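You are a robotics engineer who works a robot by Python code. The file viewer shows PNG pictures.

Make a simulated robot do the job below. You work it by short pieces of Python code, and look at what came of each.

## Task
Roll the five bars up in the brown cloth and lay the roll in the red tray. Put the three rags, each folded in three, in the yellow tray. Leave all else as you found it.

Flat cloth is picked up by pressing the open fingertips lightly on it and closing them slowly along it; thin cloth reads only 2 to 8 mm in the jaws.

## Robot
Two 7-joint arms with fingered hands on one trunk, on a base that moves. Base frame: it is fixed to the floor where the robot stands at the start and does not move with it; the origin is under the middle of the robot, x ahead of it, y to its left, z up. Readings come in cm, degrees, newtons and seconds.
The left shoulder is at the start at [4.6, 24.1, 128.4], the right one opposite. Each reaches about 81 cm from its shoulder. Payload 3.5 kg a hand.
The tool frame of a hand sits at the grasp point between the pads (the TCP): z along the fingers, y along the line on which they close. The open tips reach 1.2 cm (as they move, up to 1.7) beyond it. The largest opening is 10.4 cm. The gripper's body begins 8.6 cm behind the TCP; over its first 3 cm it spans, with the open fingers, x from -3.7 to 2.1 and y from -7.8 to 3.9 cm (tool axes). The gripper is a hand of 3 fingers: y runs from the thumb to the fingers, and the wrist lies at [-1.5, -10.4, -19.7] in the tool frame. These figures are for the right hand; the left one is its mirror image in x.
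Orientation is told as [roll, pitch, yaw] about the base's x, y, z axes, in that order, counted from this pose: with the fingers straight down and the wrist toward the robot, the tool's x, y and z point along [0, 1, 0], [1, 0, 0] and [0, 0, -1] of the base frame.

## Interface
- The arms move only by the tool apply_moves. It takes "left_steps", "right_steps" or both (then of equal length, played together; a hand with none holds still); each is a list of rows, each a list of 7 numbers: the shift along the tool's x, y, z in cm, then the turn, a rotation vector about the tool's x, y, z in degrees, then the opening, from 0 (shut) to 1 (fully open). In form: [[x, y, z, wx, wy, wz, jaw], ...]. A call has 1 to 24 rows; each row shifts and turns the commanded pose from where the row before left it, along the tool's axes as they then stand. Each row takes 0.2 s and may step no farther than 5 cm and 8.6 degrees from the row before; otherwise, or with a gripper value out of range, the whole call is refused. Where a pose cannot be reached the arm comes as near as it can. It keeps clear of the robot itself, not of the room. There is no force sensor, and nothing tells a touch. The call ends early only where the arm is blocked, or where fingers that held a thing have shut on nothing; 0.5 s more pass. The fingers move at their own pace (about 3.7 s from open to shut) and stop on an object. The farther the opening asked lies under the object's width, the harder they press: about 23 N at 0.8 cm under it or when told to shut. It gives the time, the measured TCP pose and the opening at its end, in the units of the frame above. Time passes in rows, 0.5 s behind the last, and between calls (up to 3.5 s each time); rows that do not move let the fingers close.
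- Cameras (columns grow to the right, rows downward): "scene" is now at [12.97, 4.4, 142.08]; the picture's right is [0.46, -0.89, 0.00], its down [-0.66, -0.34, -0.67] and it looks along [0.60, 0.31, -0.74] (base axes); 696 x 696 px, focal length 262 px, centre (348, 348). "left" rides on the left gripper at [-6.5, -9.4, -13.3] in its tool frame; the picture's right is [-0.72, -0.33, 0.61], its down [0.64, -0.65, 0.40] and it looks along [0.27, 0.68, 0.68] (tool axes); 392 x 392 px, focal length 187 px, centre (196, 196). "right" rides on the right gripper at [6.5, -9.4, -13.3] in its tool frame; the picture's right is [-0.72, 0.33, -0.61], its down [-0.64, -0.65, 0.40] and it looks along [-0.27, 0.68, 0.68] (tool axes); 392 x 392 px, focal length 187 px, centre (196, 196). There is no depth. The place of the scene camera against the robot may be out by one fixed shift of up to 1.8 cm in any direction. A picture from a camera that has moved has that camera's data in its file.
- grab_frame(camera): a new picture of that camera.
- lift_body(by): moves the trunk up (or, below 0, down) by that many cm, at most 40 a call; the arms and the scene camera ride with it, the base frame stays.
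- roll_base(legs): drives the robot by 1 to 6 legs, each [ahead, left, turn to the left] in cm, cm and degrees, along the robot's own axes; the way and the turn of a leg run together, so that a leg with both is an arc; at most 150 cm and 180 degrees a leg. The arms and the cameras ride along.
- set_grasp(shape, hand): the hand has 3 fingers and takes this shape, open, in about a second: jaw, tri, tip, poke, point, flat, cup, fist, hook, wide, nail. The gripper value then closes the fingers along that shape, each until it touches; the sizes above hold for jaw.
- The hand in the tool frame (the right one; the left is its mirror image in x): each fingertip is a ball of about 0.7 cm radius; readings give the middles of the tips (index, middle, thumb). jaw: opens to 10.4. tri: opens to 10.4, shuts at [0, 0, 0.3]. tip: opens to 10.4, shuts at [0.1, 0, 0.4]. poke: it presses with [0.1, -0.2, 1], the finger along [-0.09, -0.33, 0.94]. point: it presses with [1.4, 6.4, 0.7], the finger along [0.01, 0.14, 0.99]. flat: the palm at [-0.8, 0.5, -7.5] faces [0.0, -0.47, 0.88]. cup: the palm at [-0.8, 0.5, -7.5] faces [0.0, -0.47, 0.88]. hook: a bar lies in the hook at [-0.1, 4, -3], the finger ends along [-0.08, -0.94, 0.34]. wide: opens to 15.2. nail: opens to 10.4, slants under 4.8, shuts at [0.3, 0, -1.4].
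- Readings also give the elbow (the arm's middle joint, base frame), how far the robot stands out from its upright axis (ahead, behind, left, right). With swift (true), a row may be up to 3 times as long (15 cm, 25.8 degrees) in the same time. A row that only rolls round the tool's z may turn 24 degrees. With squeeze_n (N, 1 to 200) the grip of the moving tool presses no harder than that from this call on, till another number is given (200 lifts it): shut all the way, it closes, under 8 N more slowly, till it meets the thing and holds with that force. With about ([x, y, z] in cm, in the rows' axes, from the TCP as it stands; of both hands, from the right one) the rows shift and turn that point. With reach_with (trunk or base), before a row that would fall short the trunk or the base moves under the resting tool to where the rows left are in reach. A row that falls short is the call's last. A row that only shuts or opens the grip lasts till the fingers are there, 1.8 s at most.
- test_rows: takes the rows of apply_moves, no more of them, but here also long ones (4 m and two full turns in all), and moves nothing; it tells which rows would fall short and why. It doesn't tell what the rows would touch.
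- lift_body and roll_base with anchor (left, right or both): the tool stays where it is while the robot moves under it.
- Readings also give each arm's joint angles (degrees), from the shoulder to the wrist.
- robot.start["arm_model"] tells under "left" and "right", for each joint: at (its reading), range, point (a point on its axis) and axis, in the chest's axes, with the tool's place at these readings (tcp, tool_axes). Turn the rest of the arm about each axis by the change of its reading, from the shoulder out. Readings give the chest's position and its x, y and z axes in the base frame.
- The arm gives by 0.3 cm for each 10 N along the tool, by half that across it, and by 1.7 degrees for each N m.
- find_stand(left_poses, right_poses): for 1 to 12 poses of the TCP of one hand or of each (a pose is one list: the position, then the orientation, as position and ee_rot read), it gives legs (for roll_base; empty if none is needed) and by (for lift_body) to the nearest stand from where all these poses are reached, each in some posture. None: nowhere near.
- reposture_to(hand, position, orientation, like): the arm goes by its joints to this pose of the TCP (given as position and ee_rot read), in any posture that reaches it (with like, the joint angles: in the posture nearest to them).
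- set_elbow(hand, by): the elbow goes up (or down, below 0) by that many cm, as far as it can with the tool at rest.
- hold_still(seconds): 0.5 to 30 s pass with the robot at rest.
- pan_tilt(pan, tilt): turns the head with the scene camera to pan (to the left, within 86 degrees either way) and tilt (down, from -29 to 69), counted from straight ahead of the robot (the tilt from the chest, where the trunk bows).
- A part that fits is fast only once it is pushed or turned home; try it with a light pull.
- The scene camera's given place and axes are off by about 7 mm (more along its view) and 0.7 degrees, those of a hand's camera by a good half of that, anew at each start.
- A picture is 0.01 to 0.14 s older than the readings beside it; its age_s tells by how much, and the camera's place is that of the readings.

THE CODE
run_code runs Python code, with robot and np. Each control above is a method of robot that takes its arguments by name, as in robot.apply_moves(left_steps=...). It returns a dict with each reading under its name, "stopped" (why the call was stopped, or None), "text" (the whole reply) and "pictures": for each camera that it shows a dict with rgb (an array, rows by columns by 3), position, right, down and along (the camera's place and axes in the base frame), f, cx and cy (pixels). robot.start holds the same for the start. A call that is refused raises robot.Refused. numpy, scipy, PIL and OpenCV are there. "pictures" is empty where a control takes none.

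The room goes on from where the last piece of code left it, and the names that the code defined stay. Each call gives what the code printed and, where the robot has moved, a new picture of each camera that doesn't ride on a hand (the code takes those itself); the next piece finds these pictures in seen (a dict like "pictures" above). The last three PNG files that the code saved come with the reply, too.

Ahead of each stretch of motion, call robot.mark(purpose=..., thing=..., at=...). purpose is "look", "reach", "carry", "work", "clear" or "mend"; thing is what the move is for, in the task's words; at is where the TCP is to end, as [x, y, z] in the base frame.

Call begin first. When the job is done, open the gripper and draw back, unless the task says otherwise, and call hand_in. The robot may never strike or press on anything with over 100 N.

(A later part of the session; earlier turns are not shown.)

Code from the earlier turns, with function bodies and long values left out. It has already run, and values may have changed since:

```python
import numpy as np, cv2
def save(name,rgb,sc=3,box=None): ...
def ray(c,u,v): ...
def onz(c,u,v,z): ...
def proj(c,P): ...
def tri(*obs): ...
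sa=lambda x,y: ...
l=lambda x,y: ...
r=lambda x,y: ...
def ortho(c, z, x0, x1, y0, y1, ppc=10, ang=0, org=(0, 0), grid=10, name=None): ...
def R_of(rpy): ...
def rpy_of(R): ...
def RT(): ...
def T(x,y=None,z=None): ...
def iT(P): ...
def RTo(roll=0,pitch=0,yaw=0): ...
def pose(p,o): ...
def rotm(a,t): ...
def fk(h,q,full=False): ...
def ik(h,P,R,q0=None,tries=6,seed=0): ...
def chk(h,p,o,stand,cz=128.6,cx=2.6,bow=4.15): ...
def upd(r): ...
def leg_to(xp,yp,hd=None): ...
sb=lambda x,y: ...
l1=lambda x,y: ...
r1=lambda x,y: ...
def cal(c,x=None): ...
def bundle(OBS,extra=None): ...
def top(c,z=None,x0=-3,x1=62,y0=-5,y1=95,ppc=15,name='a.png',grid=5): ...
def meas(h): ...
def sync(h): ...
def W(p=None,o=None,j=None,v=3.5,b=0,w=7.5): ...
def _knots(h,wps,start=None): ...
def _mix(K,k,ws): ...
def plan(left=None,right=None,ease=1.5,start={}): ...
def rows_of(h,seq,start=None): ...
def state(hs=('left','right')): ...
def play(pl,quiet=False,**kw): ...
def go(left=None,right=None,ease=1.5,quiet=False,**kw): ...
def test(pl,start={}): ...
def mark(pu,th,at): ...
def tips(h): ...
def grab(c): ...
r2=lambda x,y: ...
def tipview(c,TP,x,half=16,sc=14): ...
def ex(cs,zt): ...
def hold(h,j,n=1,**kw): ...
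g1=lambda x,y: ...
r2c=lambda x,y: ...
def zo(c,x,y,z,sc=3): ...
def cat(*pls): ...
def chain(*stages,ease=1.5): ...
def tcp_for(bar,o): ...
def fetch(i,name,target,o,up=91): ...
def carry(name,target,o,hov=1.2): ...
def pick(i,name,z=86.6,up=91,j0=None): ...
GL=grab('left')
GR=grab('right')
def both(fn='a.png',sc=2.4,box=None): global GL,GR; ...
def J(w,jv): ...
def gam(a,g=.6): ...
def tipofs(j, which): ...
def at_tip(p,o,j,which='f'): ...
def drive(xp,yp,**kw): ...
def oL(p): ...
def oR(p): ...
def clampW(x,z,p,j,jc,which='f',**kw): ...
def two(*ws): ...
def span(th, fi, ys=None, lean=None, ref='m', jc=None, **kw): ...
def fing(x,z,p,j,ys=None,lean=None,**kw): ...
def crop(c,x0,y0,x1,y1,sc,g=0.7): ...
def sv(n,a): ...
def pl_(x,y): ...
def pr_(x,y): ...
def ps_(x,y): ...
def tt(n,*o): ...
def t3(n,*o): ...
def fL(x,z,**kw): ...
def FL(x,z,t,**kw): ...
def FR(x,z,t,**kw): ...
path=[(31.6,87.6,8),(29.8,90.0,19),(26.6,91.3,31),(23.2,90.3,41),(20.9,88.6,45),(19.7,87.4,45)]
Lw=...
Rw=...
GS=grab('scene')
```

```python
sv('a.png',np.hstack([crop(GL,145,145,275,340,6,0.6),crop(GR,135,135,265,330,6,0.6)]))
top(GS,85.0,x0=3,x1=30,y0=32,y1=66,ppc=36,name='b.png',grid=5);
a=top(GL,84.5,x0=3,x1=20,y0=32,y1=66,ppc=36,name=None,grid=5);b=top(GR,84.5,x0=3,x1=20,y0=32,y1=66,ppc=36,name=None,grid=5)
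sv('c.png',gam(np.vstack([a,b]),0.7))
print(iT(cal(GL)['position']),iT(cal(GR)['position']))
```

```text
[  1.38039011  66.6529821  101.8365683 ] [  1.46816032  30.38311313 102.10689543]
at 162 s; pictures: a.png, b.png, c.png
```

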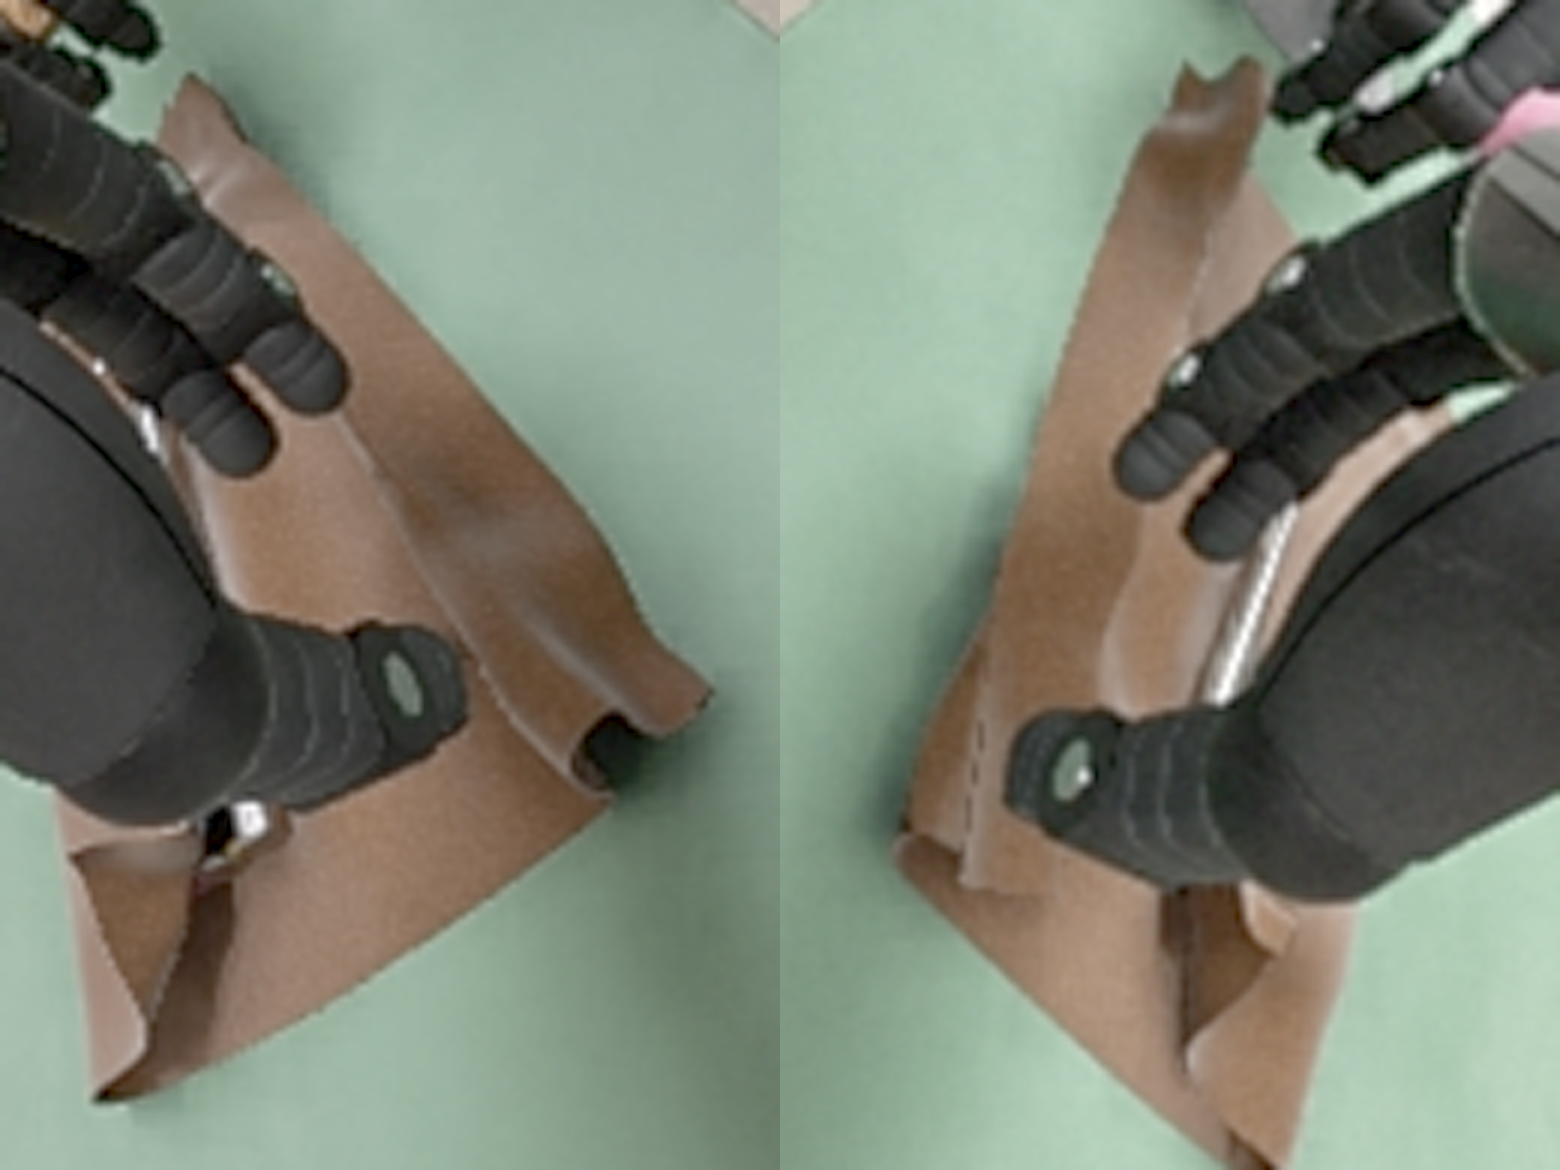

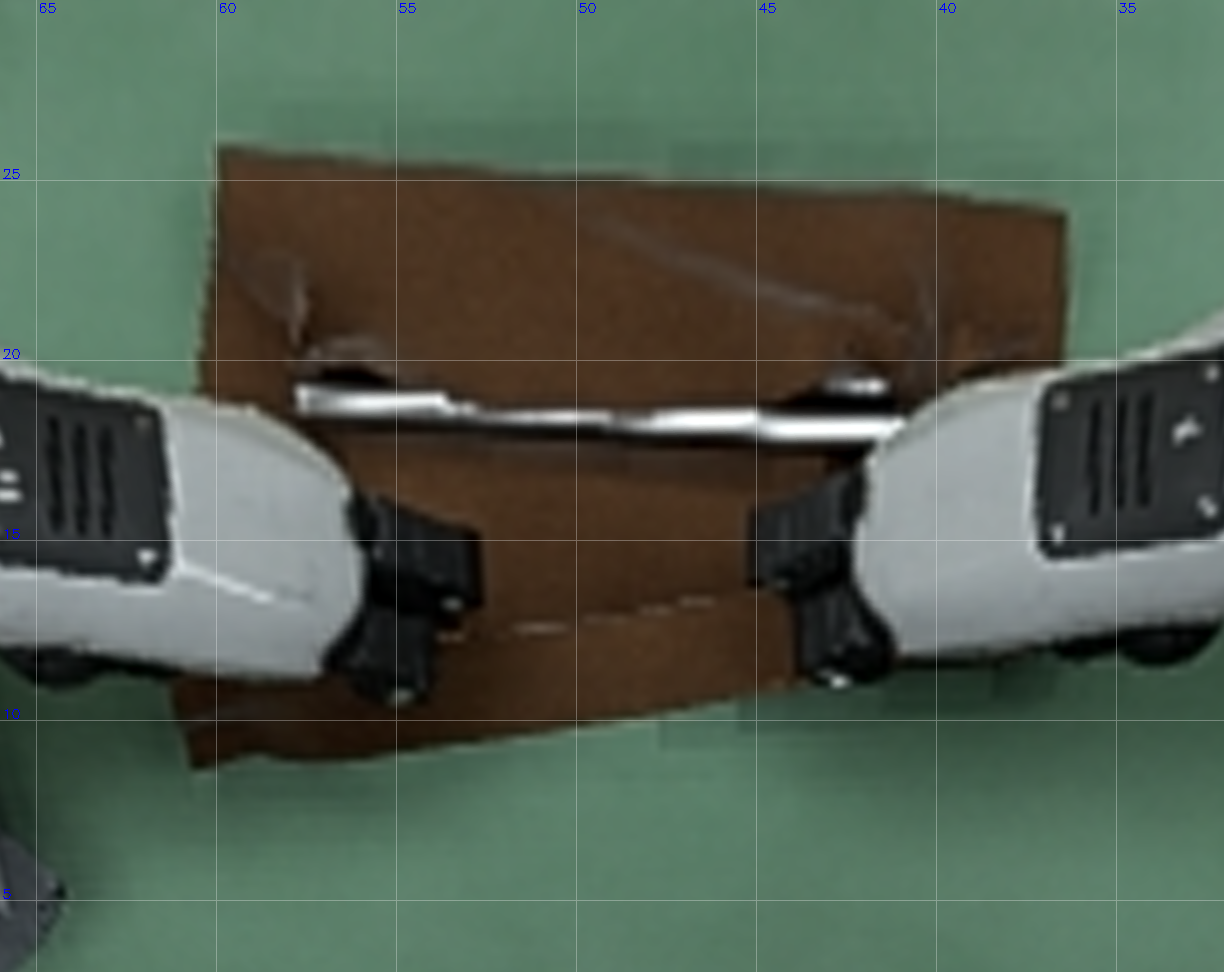

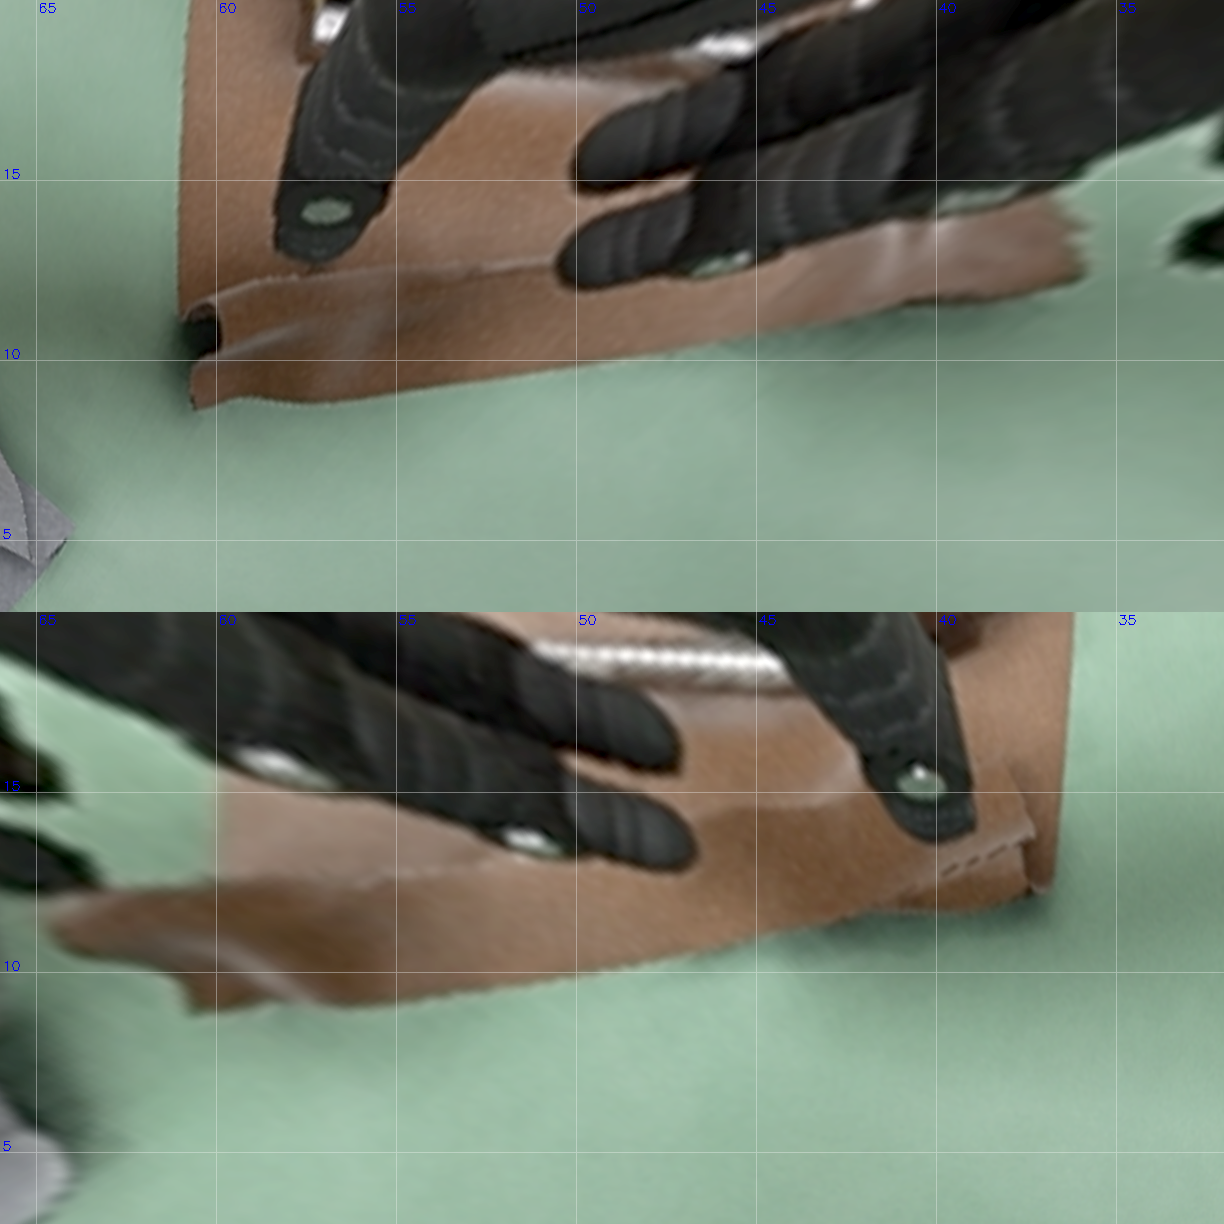

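```python
from scipy.optimize import least_squares
def tipT(h,j):
    s=-1 if h=='left' else 1
    return np.array([[0.6*s,j/2+0.7,0.38],[-1.1*s,j/2+0.7,0.38],[0,-(j/2+0.75),0.34]])
from scipy.spatial.transform import Rotation as Rot
R0_=np.array([[0,1,0],[1,0,0],[0,0,-1.]]).T
def Rt(o): return Rot.from_euler('xyz',o,degrees=True).as_matrix()@R0_
def tipsAt(h,p,o,j): return np.array(p)+tipT(h,j)@Rt(o).T
def pose2(h,idx,thb,roll,k=0):
    idx=np.array(idx,float);thb=np.array(thb,float);d=idx-thb
    f=lambda v:np.r_[tipsAt(h,v[:3],[roll,v[3],v[4]],v[5])[k]-idx,tipsAt(h,v[:3],[roll,v[3],v[4]],v[5])[2]-thb]
    v=least_squares(f,np.r_[(idx+thb)/2,0,np.degrees(np.arctan2(d[1],d[0])),np.linalg.norm(d)-1.45]).x
    return v[:3],[roll,v[3],v[4]],v[5]
print(tipsAt('left',[9.88,57.5,90.55],[9.8,-.5,-90.1],3.78),tips('left'))
p1,o1,j1=pose2('left',[10.3,50.6,84.85],[9.45,55.95,84.85],22)
p2,o2,j2=pose2('left',[3.7,50.6,84.85],[3.7,56.0,84.85],22)
print(p1,o1,j1,p2,o2,j2)
Lw=[W(p1+[-0.5,0,1.6],o1,4,v=2.5,b=0.5),W(p1,o1,4,v=0.7),W(p2,o2,4,v=1.2)]
Rw=[W([8.5,38.6,90],[-14,0,90],4,b=.5),W([7.8,38.5,89.8],[-16,0,90],4,b=.5),W([4.5,38.6,89],[-20,0,90],4)]
pl=plan(left=Lw,right=Rw); print(test(pl))
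```

```text
[[ 9.34890819 54.9068627  90.09603917]
 [11.02410347 54.90646401 90.3853843 ]
 [ 9.94247353 60.13687073 90.19193602]] [[ 9.39009802 54.84135056 90.13472129]
 [10.99801662 54.84087933 90.40229851]
 [ 9.88201528 60.24155324 90.23182173]]
[10.01440614 53.30832797 85.29685588] [22, np.float64(-2.784585763702644), np.float64(-75.23730070782017)] 3.9336233151910522 [ 3.84289831 53.31115549 85.29685638] [22, np.float64(-2.793501368798512), np.float64(-84.24668864913589)] 3.916414072702472
12 rows: every row is in reach
left fingertips at the last pose, as now bent (base frame): [[44.3, 50.2, 84.8], [45.8, 50.9, 85.5], [42.7, 55.4, 84.9]]
right fingertips at the last pose, as now bent (base frame): [[47.4, 41.5, 88.4], [48.9, 41.9, 89.0], [49.5, 36.5, 88.7]]
None
at 162 s; pictures: scene
```

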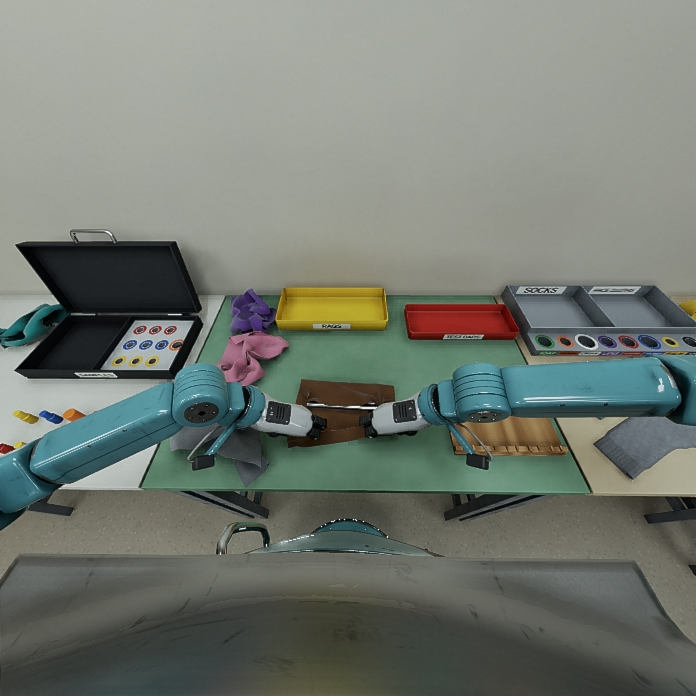

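```python
mark('work','brown cloth',p2)
play(pl)
print(tips('left'))
both('a.png')
GS=grab('scene'); top(GS,84.3,x0=-1,x1=30,y0=32,y1=66,ppc=36,name='b.png',grid=5);
```

```text
rows 12 clock 165.1 wall 4
  left [ 3.83 53.25 85.44] [ 22.   -2.7 -84.4] grip 3.74 dP [-0.01 -0.06  0.14] dR 0.2 q [ 10  40 -63 130  12 -51 -18] elb [-14.  90. 104.]
  right [ 4.43 38.56 89.03] [-19.9  -0.3  90. ] grip 3.82 dP [-0.07 -0.04  0.03] dR 0.3 q [  54   55 -102  137   17  -43    6] elb [ -3.   1. 115.]
[[ 3.71324982 50.54428514 85.03534416]
 [ 5.2183106  50.72032032 85.63601351]
 [ 3.76475752 56.00300076 85.0695589 ]]
at 165 s; pictures: scene, a.png, b.png
```

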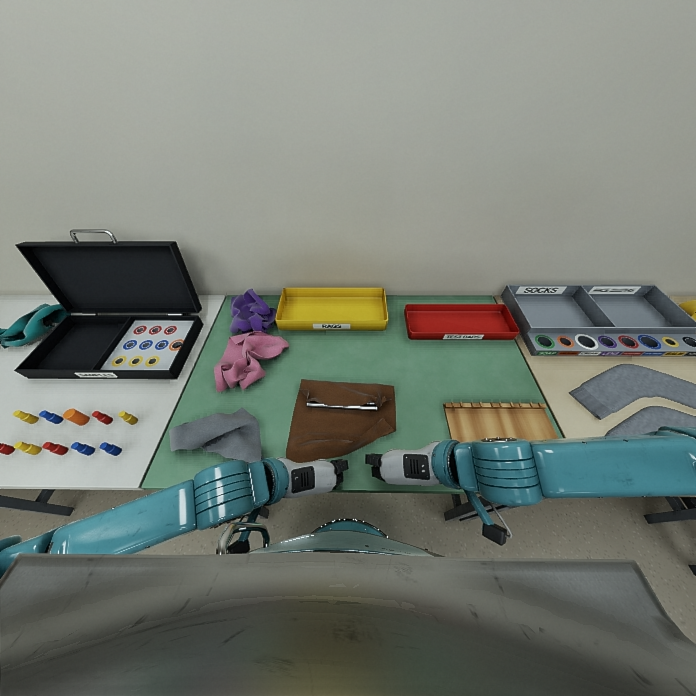

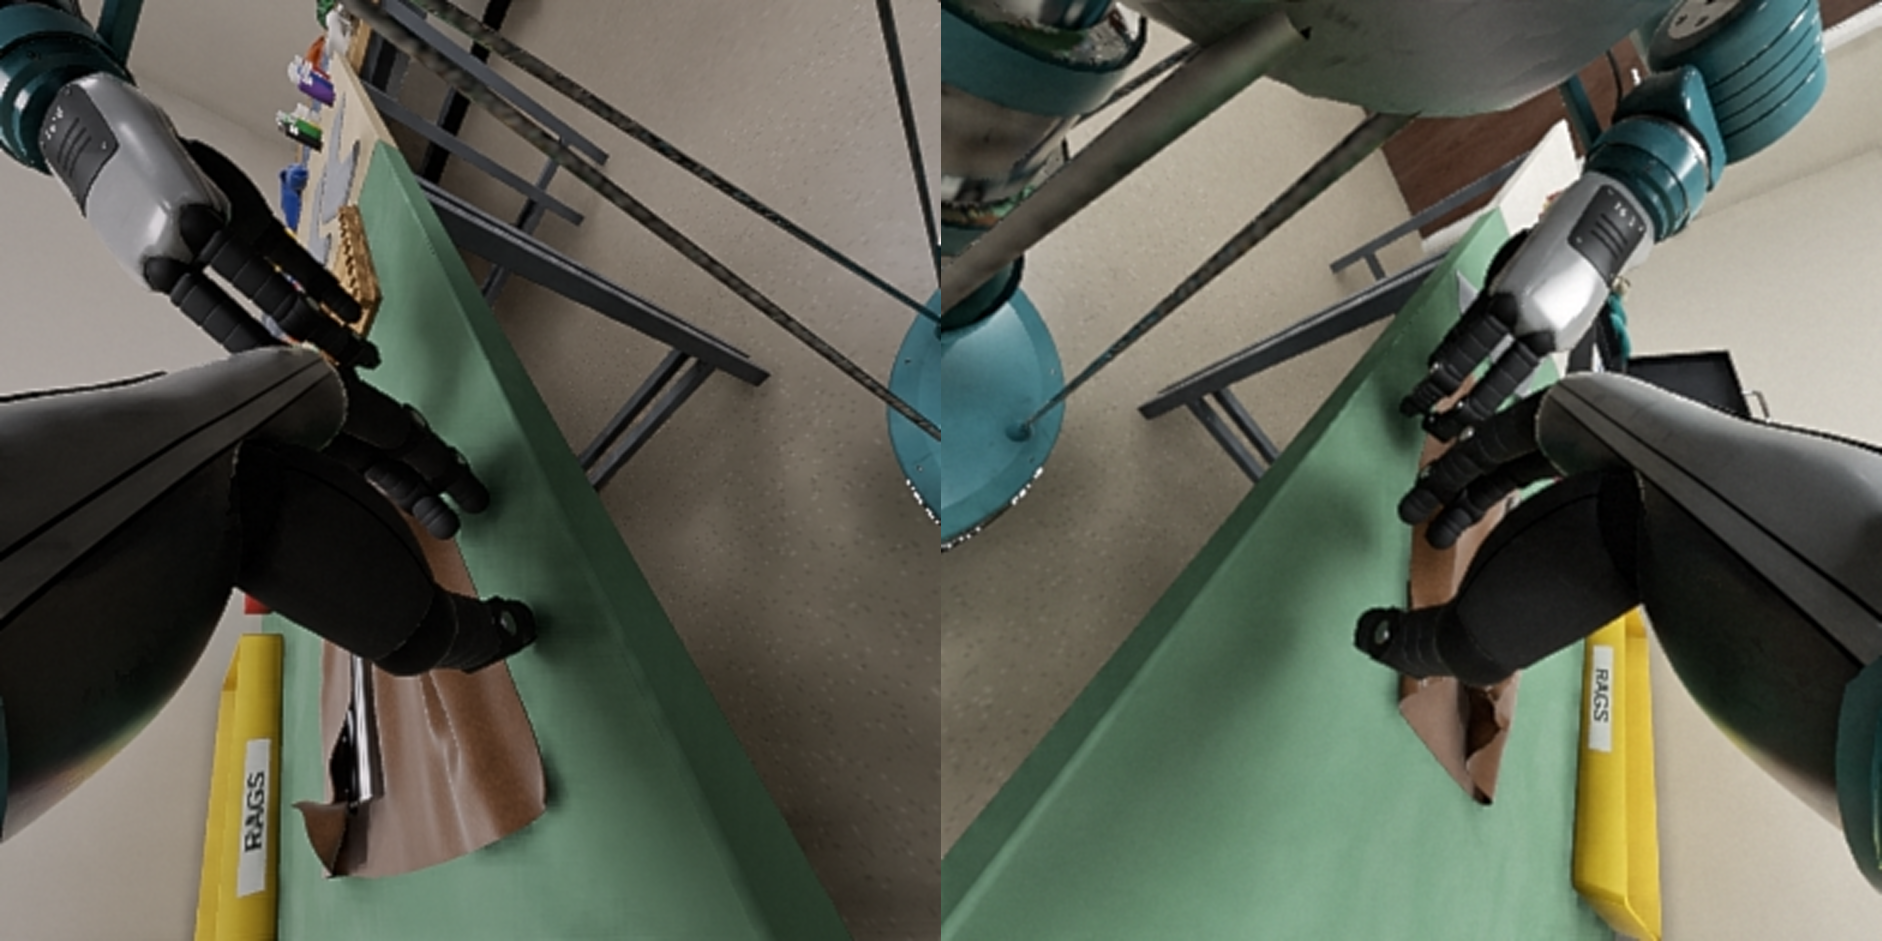

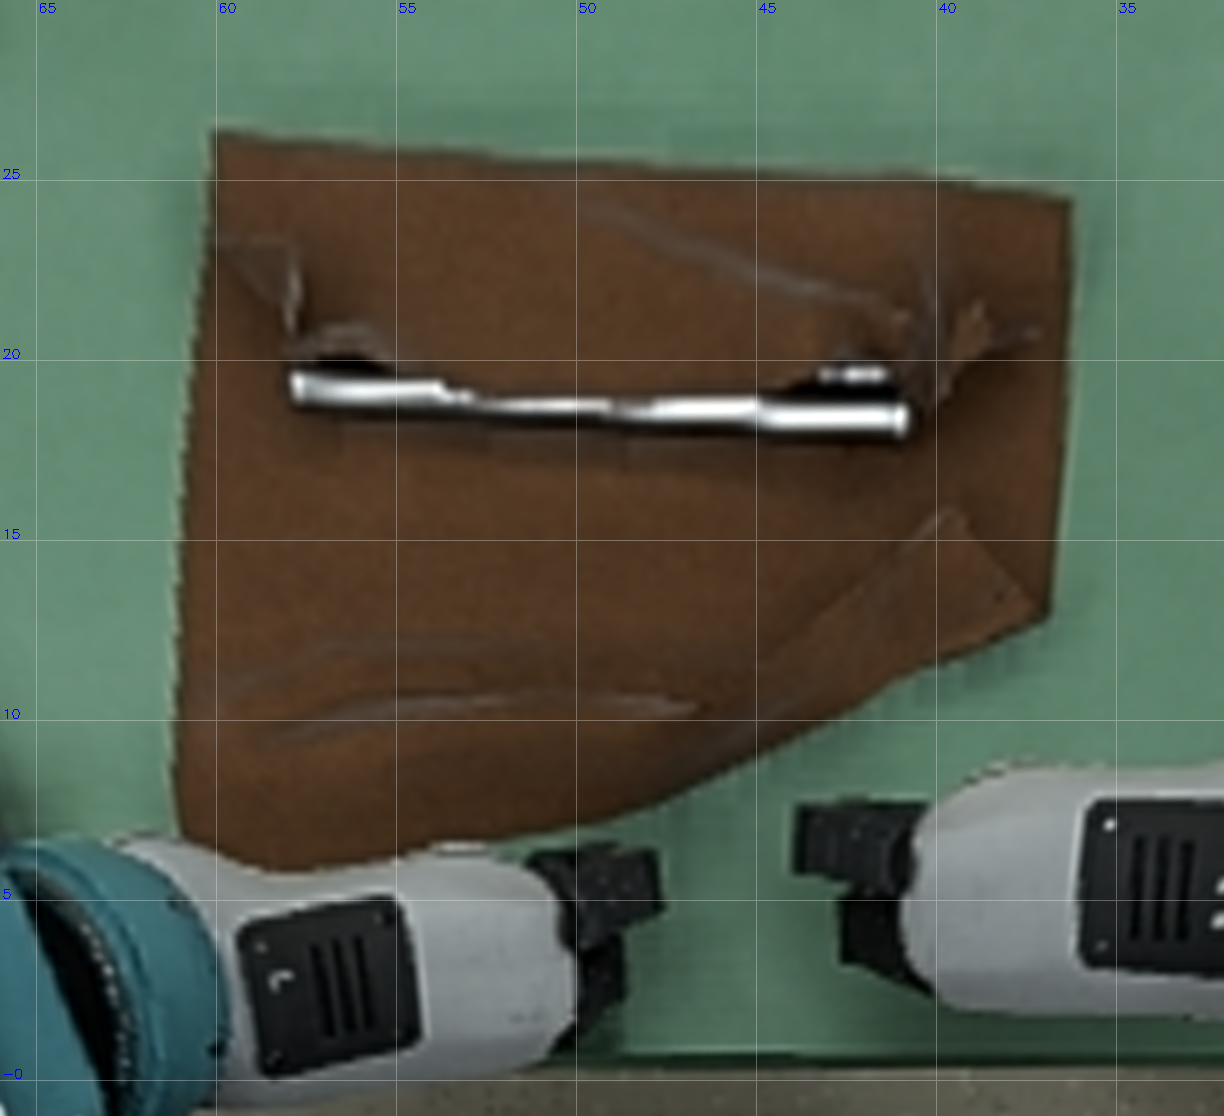

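```python
def avg(cam,n=6):
    cs_=[grab(cam) for _ in range(n)]
    c=dict(cs_[-1]); c['rgb']=np.mean([k['rgb'].astype(float) for k in cs_],0).round().astype(np.uint8); return c
def stretch(a,lo=None,hi=None):
    a=a.astype(float); 
    lo=np.percentile(a,1) if lo is None else lo; hi=np.percentile(a,70) if hi is None else hi
    return np.clip((a-lo)/(hi-lo),0,1)*255
GS=avg('scene'); GR=avg('right')
a=top(GS,84.8,x0=3,x1=20,y0=33,y1=55,ppc=55,name=None,grid=5)
sv('a.png',stretch(a,20,110))
sv('b.png',crop(GR,165,200,265,345,8,0.7))
```

```text
at 165 s; pictures: a.png, b.png
```

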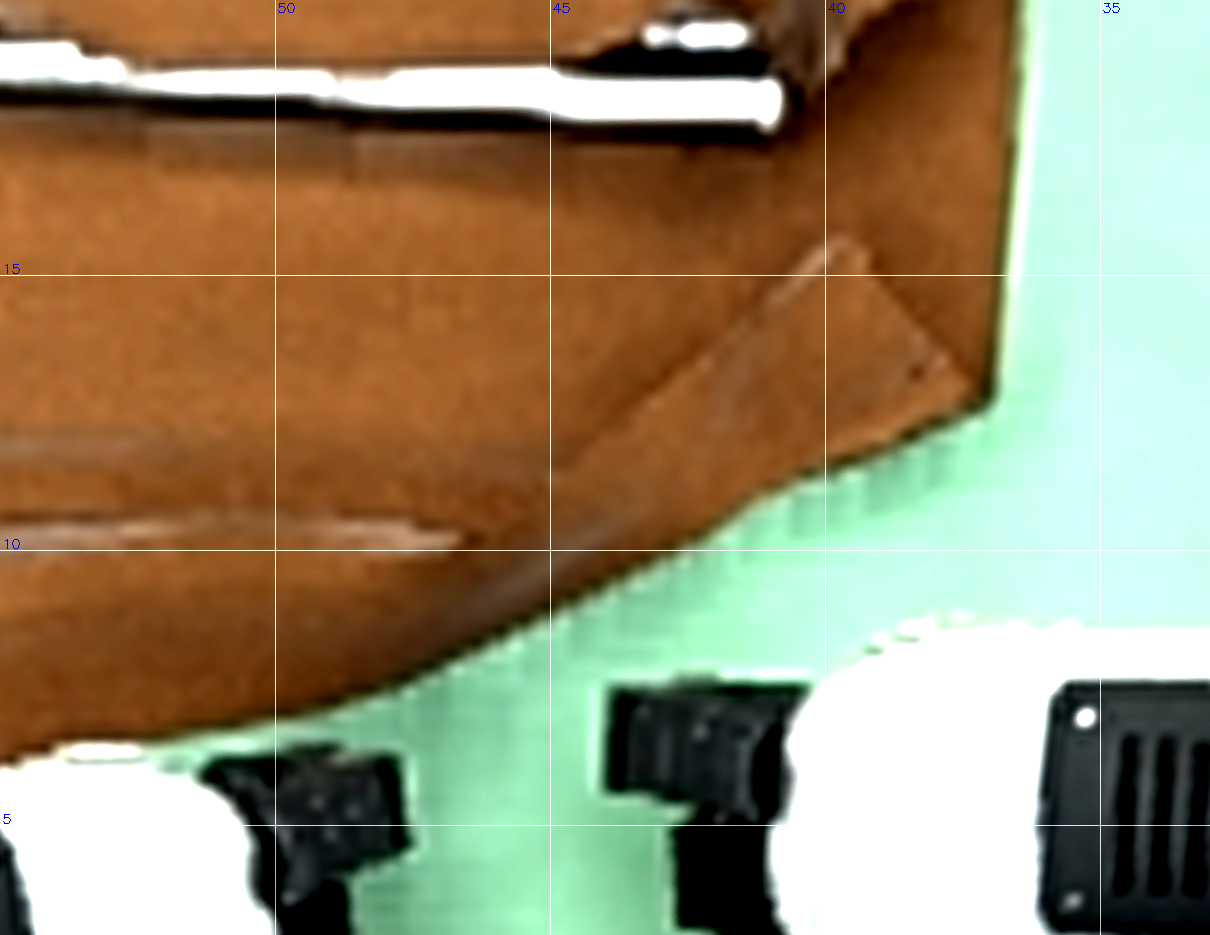

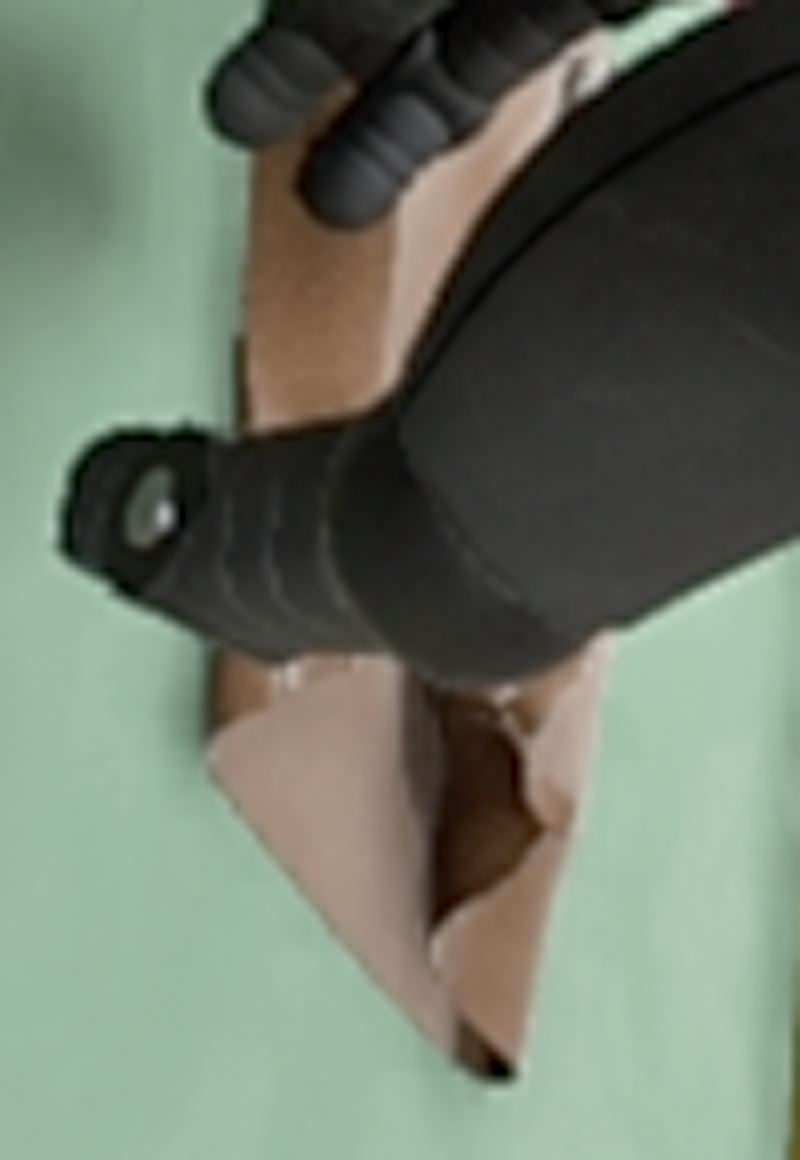

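```python
GL=grab('left'); print('Lcorner',zo(GL,545,803,84.3,2.4),zo(GL,505,662,84.3,2.4),zo(GL,455,545,84.3,2.4))
p1,o1,j1=pose2('right',[10.75,43.1,84.92],[10.9,37.7,85.35],-24)
p2,o2,j2=pose2('right',[4.9,42.7,84.9],[5.1,37.3,85.35],-24)
print(p1,o1,j1,p2,o2,j2)
Rw=[W(p1+[-0.7,0,1.7],o1,4,v=2.5,b=0.5),W(p1,o1,4,v=0.7),W(p2,o2,4,v=1.0),W(p2+[0,0,1.8],o2,4,v=1.2)]
Lw=[W([4.3,55,87],[21,-2.5,-86],4,b=.5),W([4.8,56.2,87.3],[20,-2.5,-88],4,b=.5),W([5.6,57.3,87.3],[20,-2.5,-90],4,b=.3),W([5.8,57.5,87.2],[20,-2.5,-90],4)]
mark('work','brown cloth',p2)
go(left=Lw,right=Rw)
both('a.png')
GS=avg('scene',3); a=top(GS,84.3,x0=-1,x1=30,y0=32,y1=66,ppc=36,name=None,grid=5); sv('b.png',gam(a,0.7))
```

```text
Lcorner [ 5.59 60.62 84.3 ] [ 5.5  56.46 84.3 ] [ 6.61 50.65 84.3 ]
[10.95497331 40.42837986 85.58502947] [-24, np.float64(1.5909185589527615), np.float64(85.9409762941851)] 3.93570329667244 [ 5.12980685 40.03124718 85.57488753] [-24, np.float64(1.8030184248883248), np.float64(86.47263129578519)] 3.938960938799941
rows 14 clock 168.6 wall 4
  left [ 5.73 57.45 87.23] [ 20.1  -2.5 -89.9] grip 3.82 dP [-0.07 -0.05  0.03] dR 0.1 q [ 19  51 -63 132  31 -46 -26] elb [-11.  94. 109.]
  right [ 4.96 40.   87.38] [-23.9   1.9  86.6] grip 3.82 dP [-0.17 -0.03  0.01] dR 0.2 q [  48   49 -100  135    6  -51   10] elb [ -3.   3. 112.]
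at 169 s; pictures: scene, a.png, b.png
```

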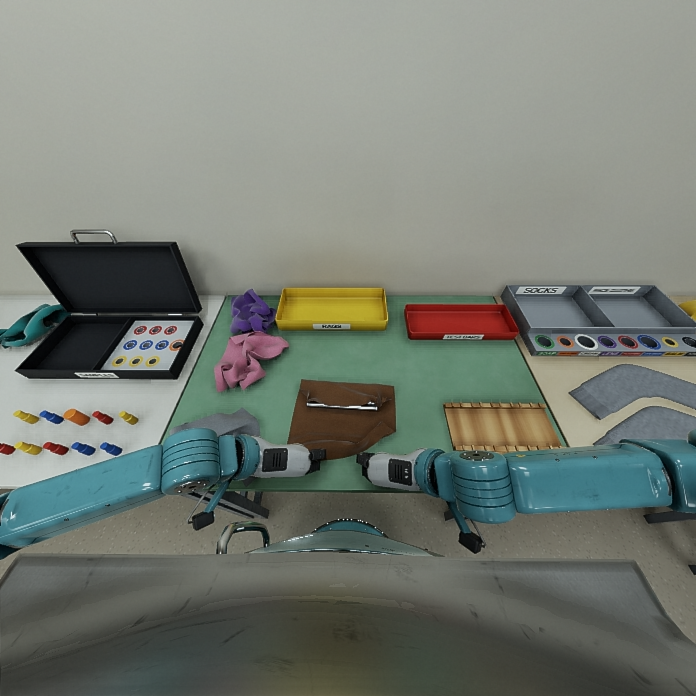

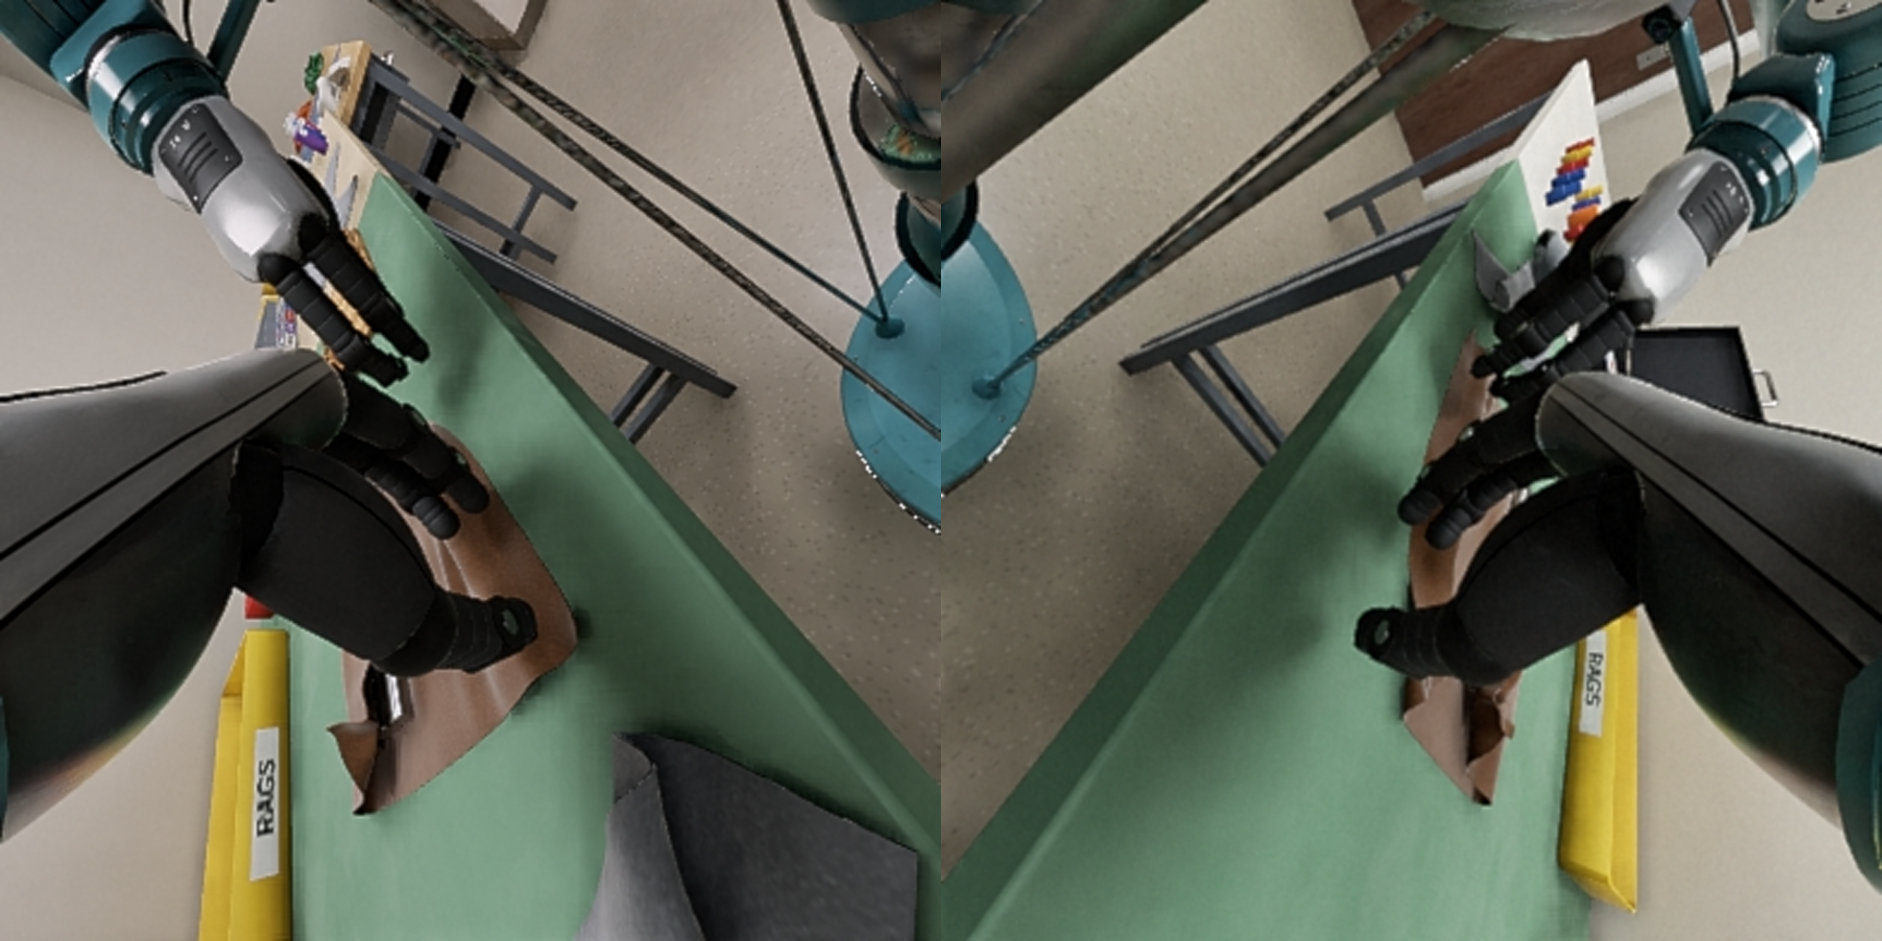

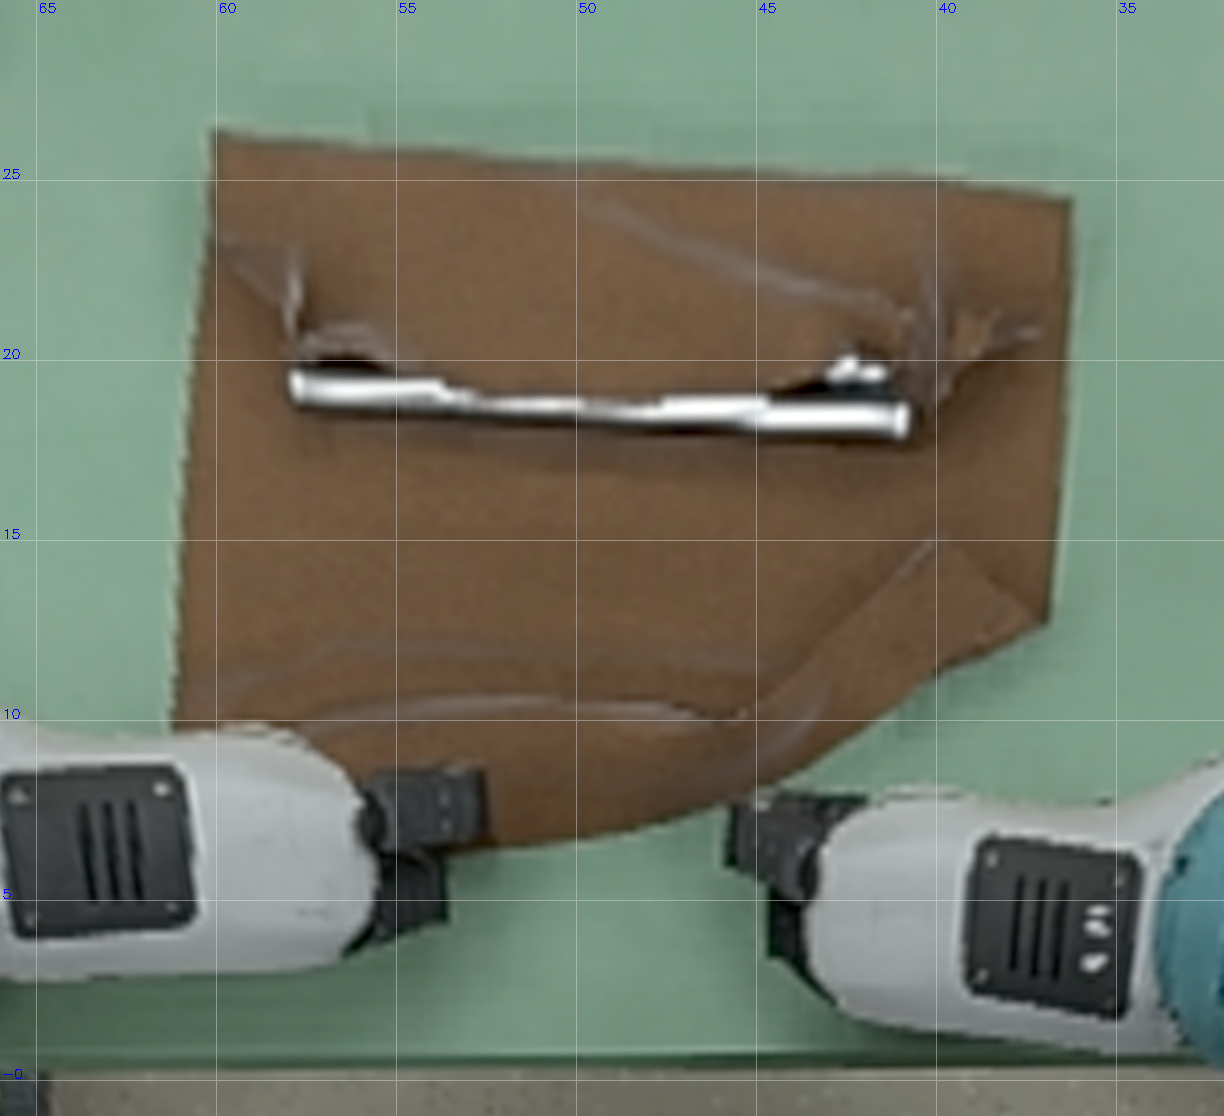

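```python
def Wf(h,p,o,j,k=(0,1),**kw):
    off=tipsAt(h,[0,0,0],o,j)[list(k)].mean(0)
    return W(np.array(p)-off,o,j,**kw)
o=[0,10,52]
Rw=[Wf('right',[10.5,44,88.6],[-8,8,62],4,b=1,v=2.5),Wf('right',[13.1,44.3,86.8],o,4,b=.6,v=2),Wf('right',[12.9,44.1,85.2],o,4,v=1,b=0.3),
    Wf('right',[10.0,41.9,85.55],o,4,v=1.1,b=.5),Wf('right',[5.8,38.6,85.4],o,4,v=1.1,b=.5),W([4.2,38,88],[-15,0,80],4,v=2)]
pl=plan(right=Rw); print(test(pl))
mark('work','brown cloth',[4.2,38,88])
play(pl)
both('a.png')
GS=avg('scene',3); a=top(GS,84.3,x0=-1,x1=30,y0=32,y1=66,ppc=36,name=None,grid=5); sv('b.png',gam(a,0.7))
```

```text
22 rows: every row is in reach
right fingertips at the last pose, as now bent (base frame): [[47.7, 40.8, 87.4], [49.3, 41.2, 87.9], [48.9, 35.7, 87.7]]
None
rows 22 clock 173.4 wall 9
  right [ 4.04 37.95 87.96] [-15.   -0.1  80. ] grip 3.74 dP [-0.16 -0.05 -0.04] dR 0.1 q [ 46  55 -96 137  15 -47  13] elb [ -4.   1. 114.]
at 173 s; pictures: scene, a.png, b.png
```

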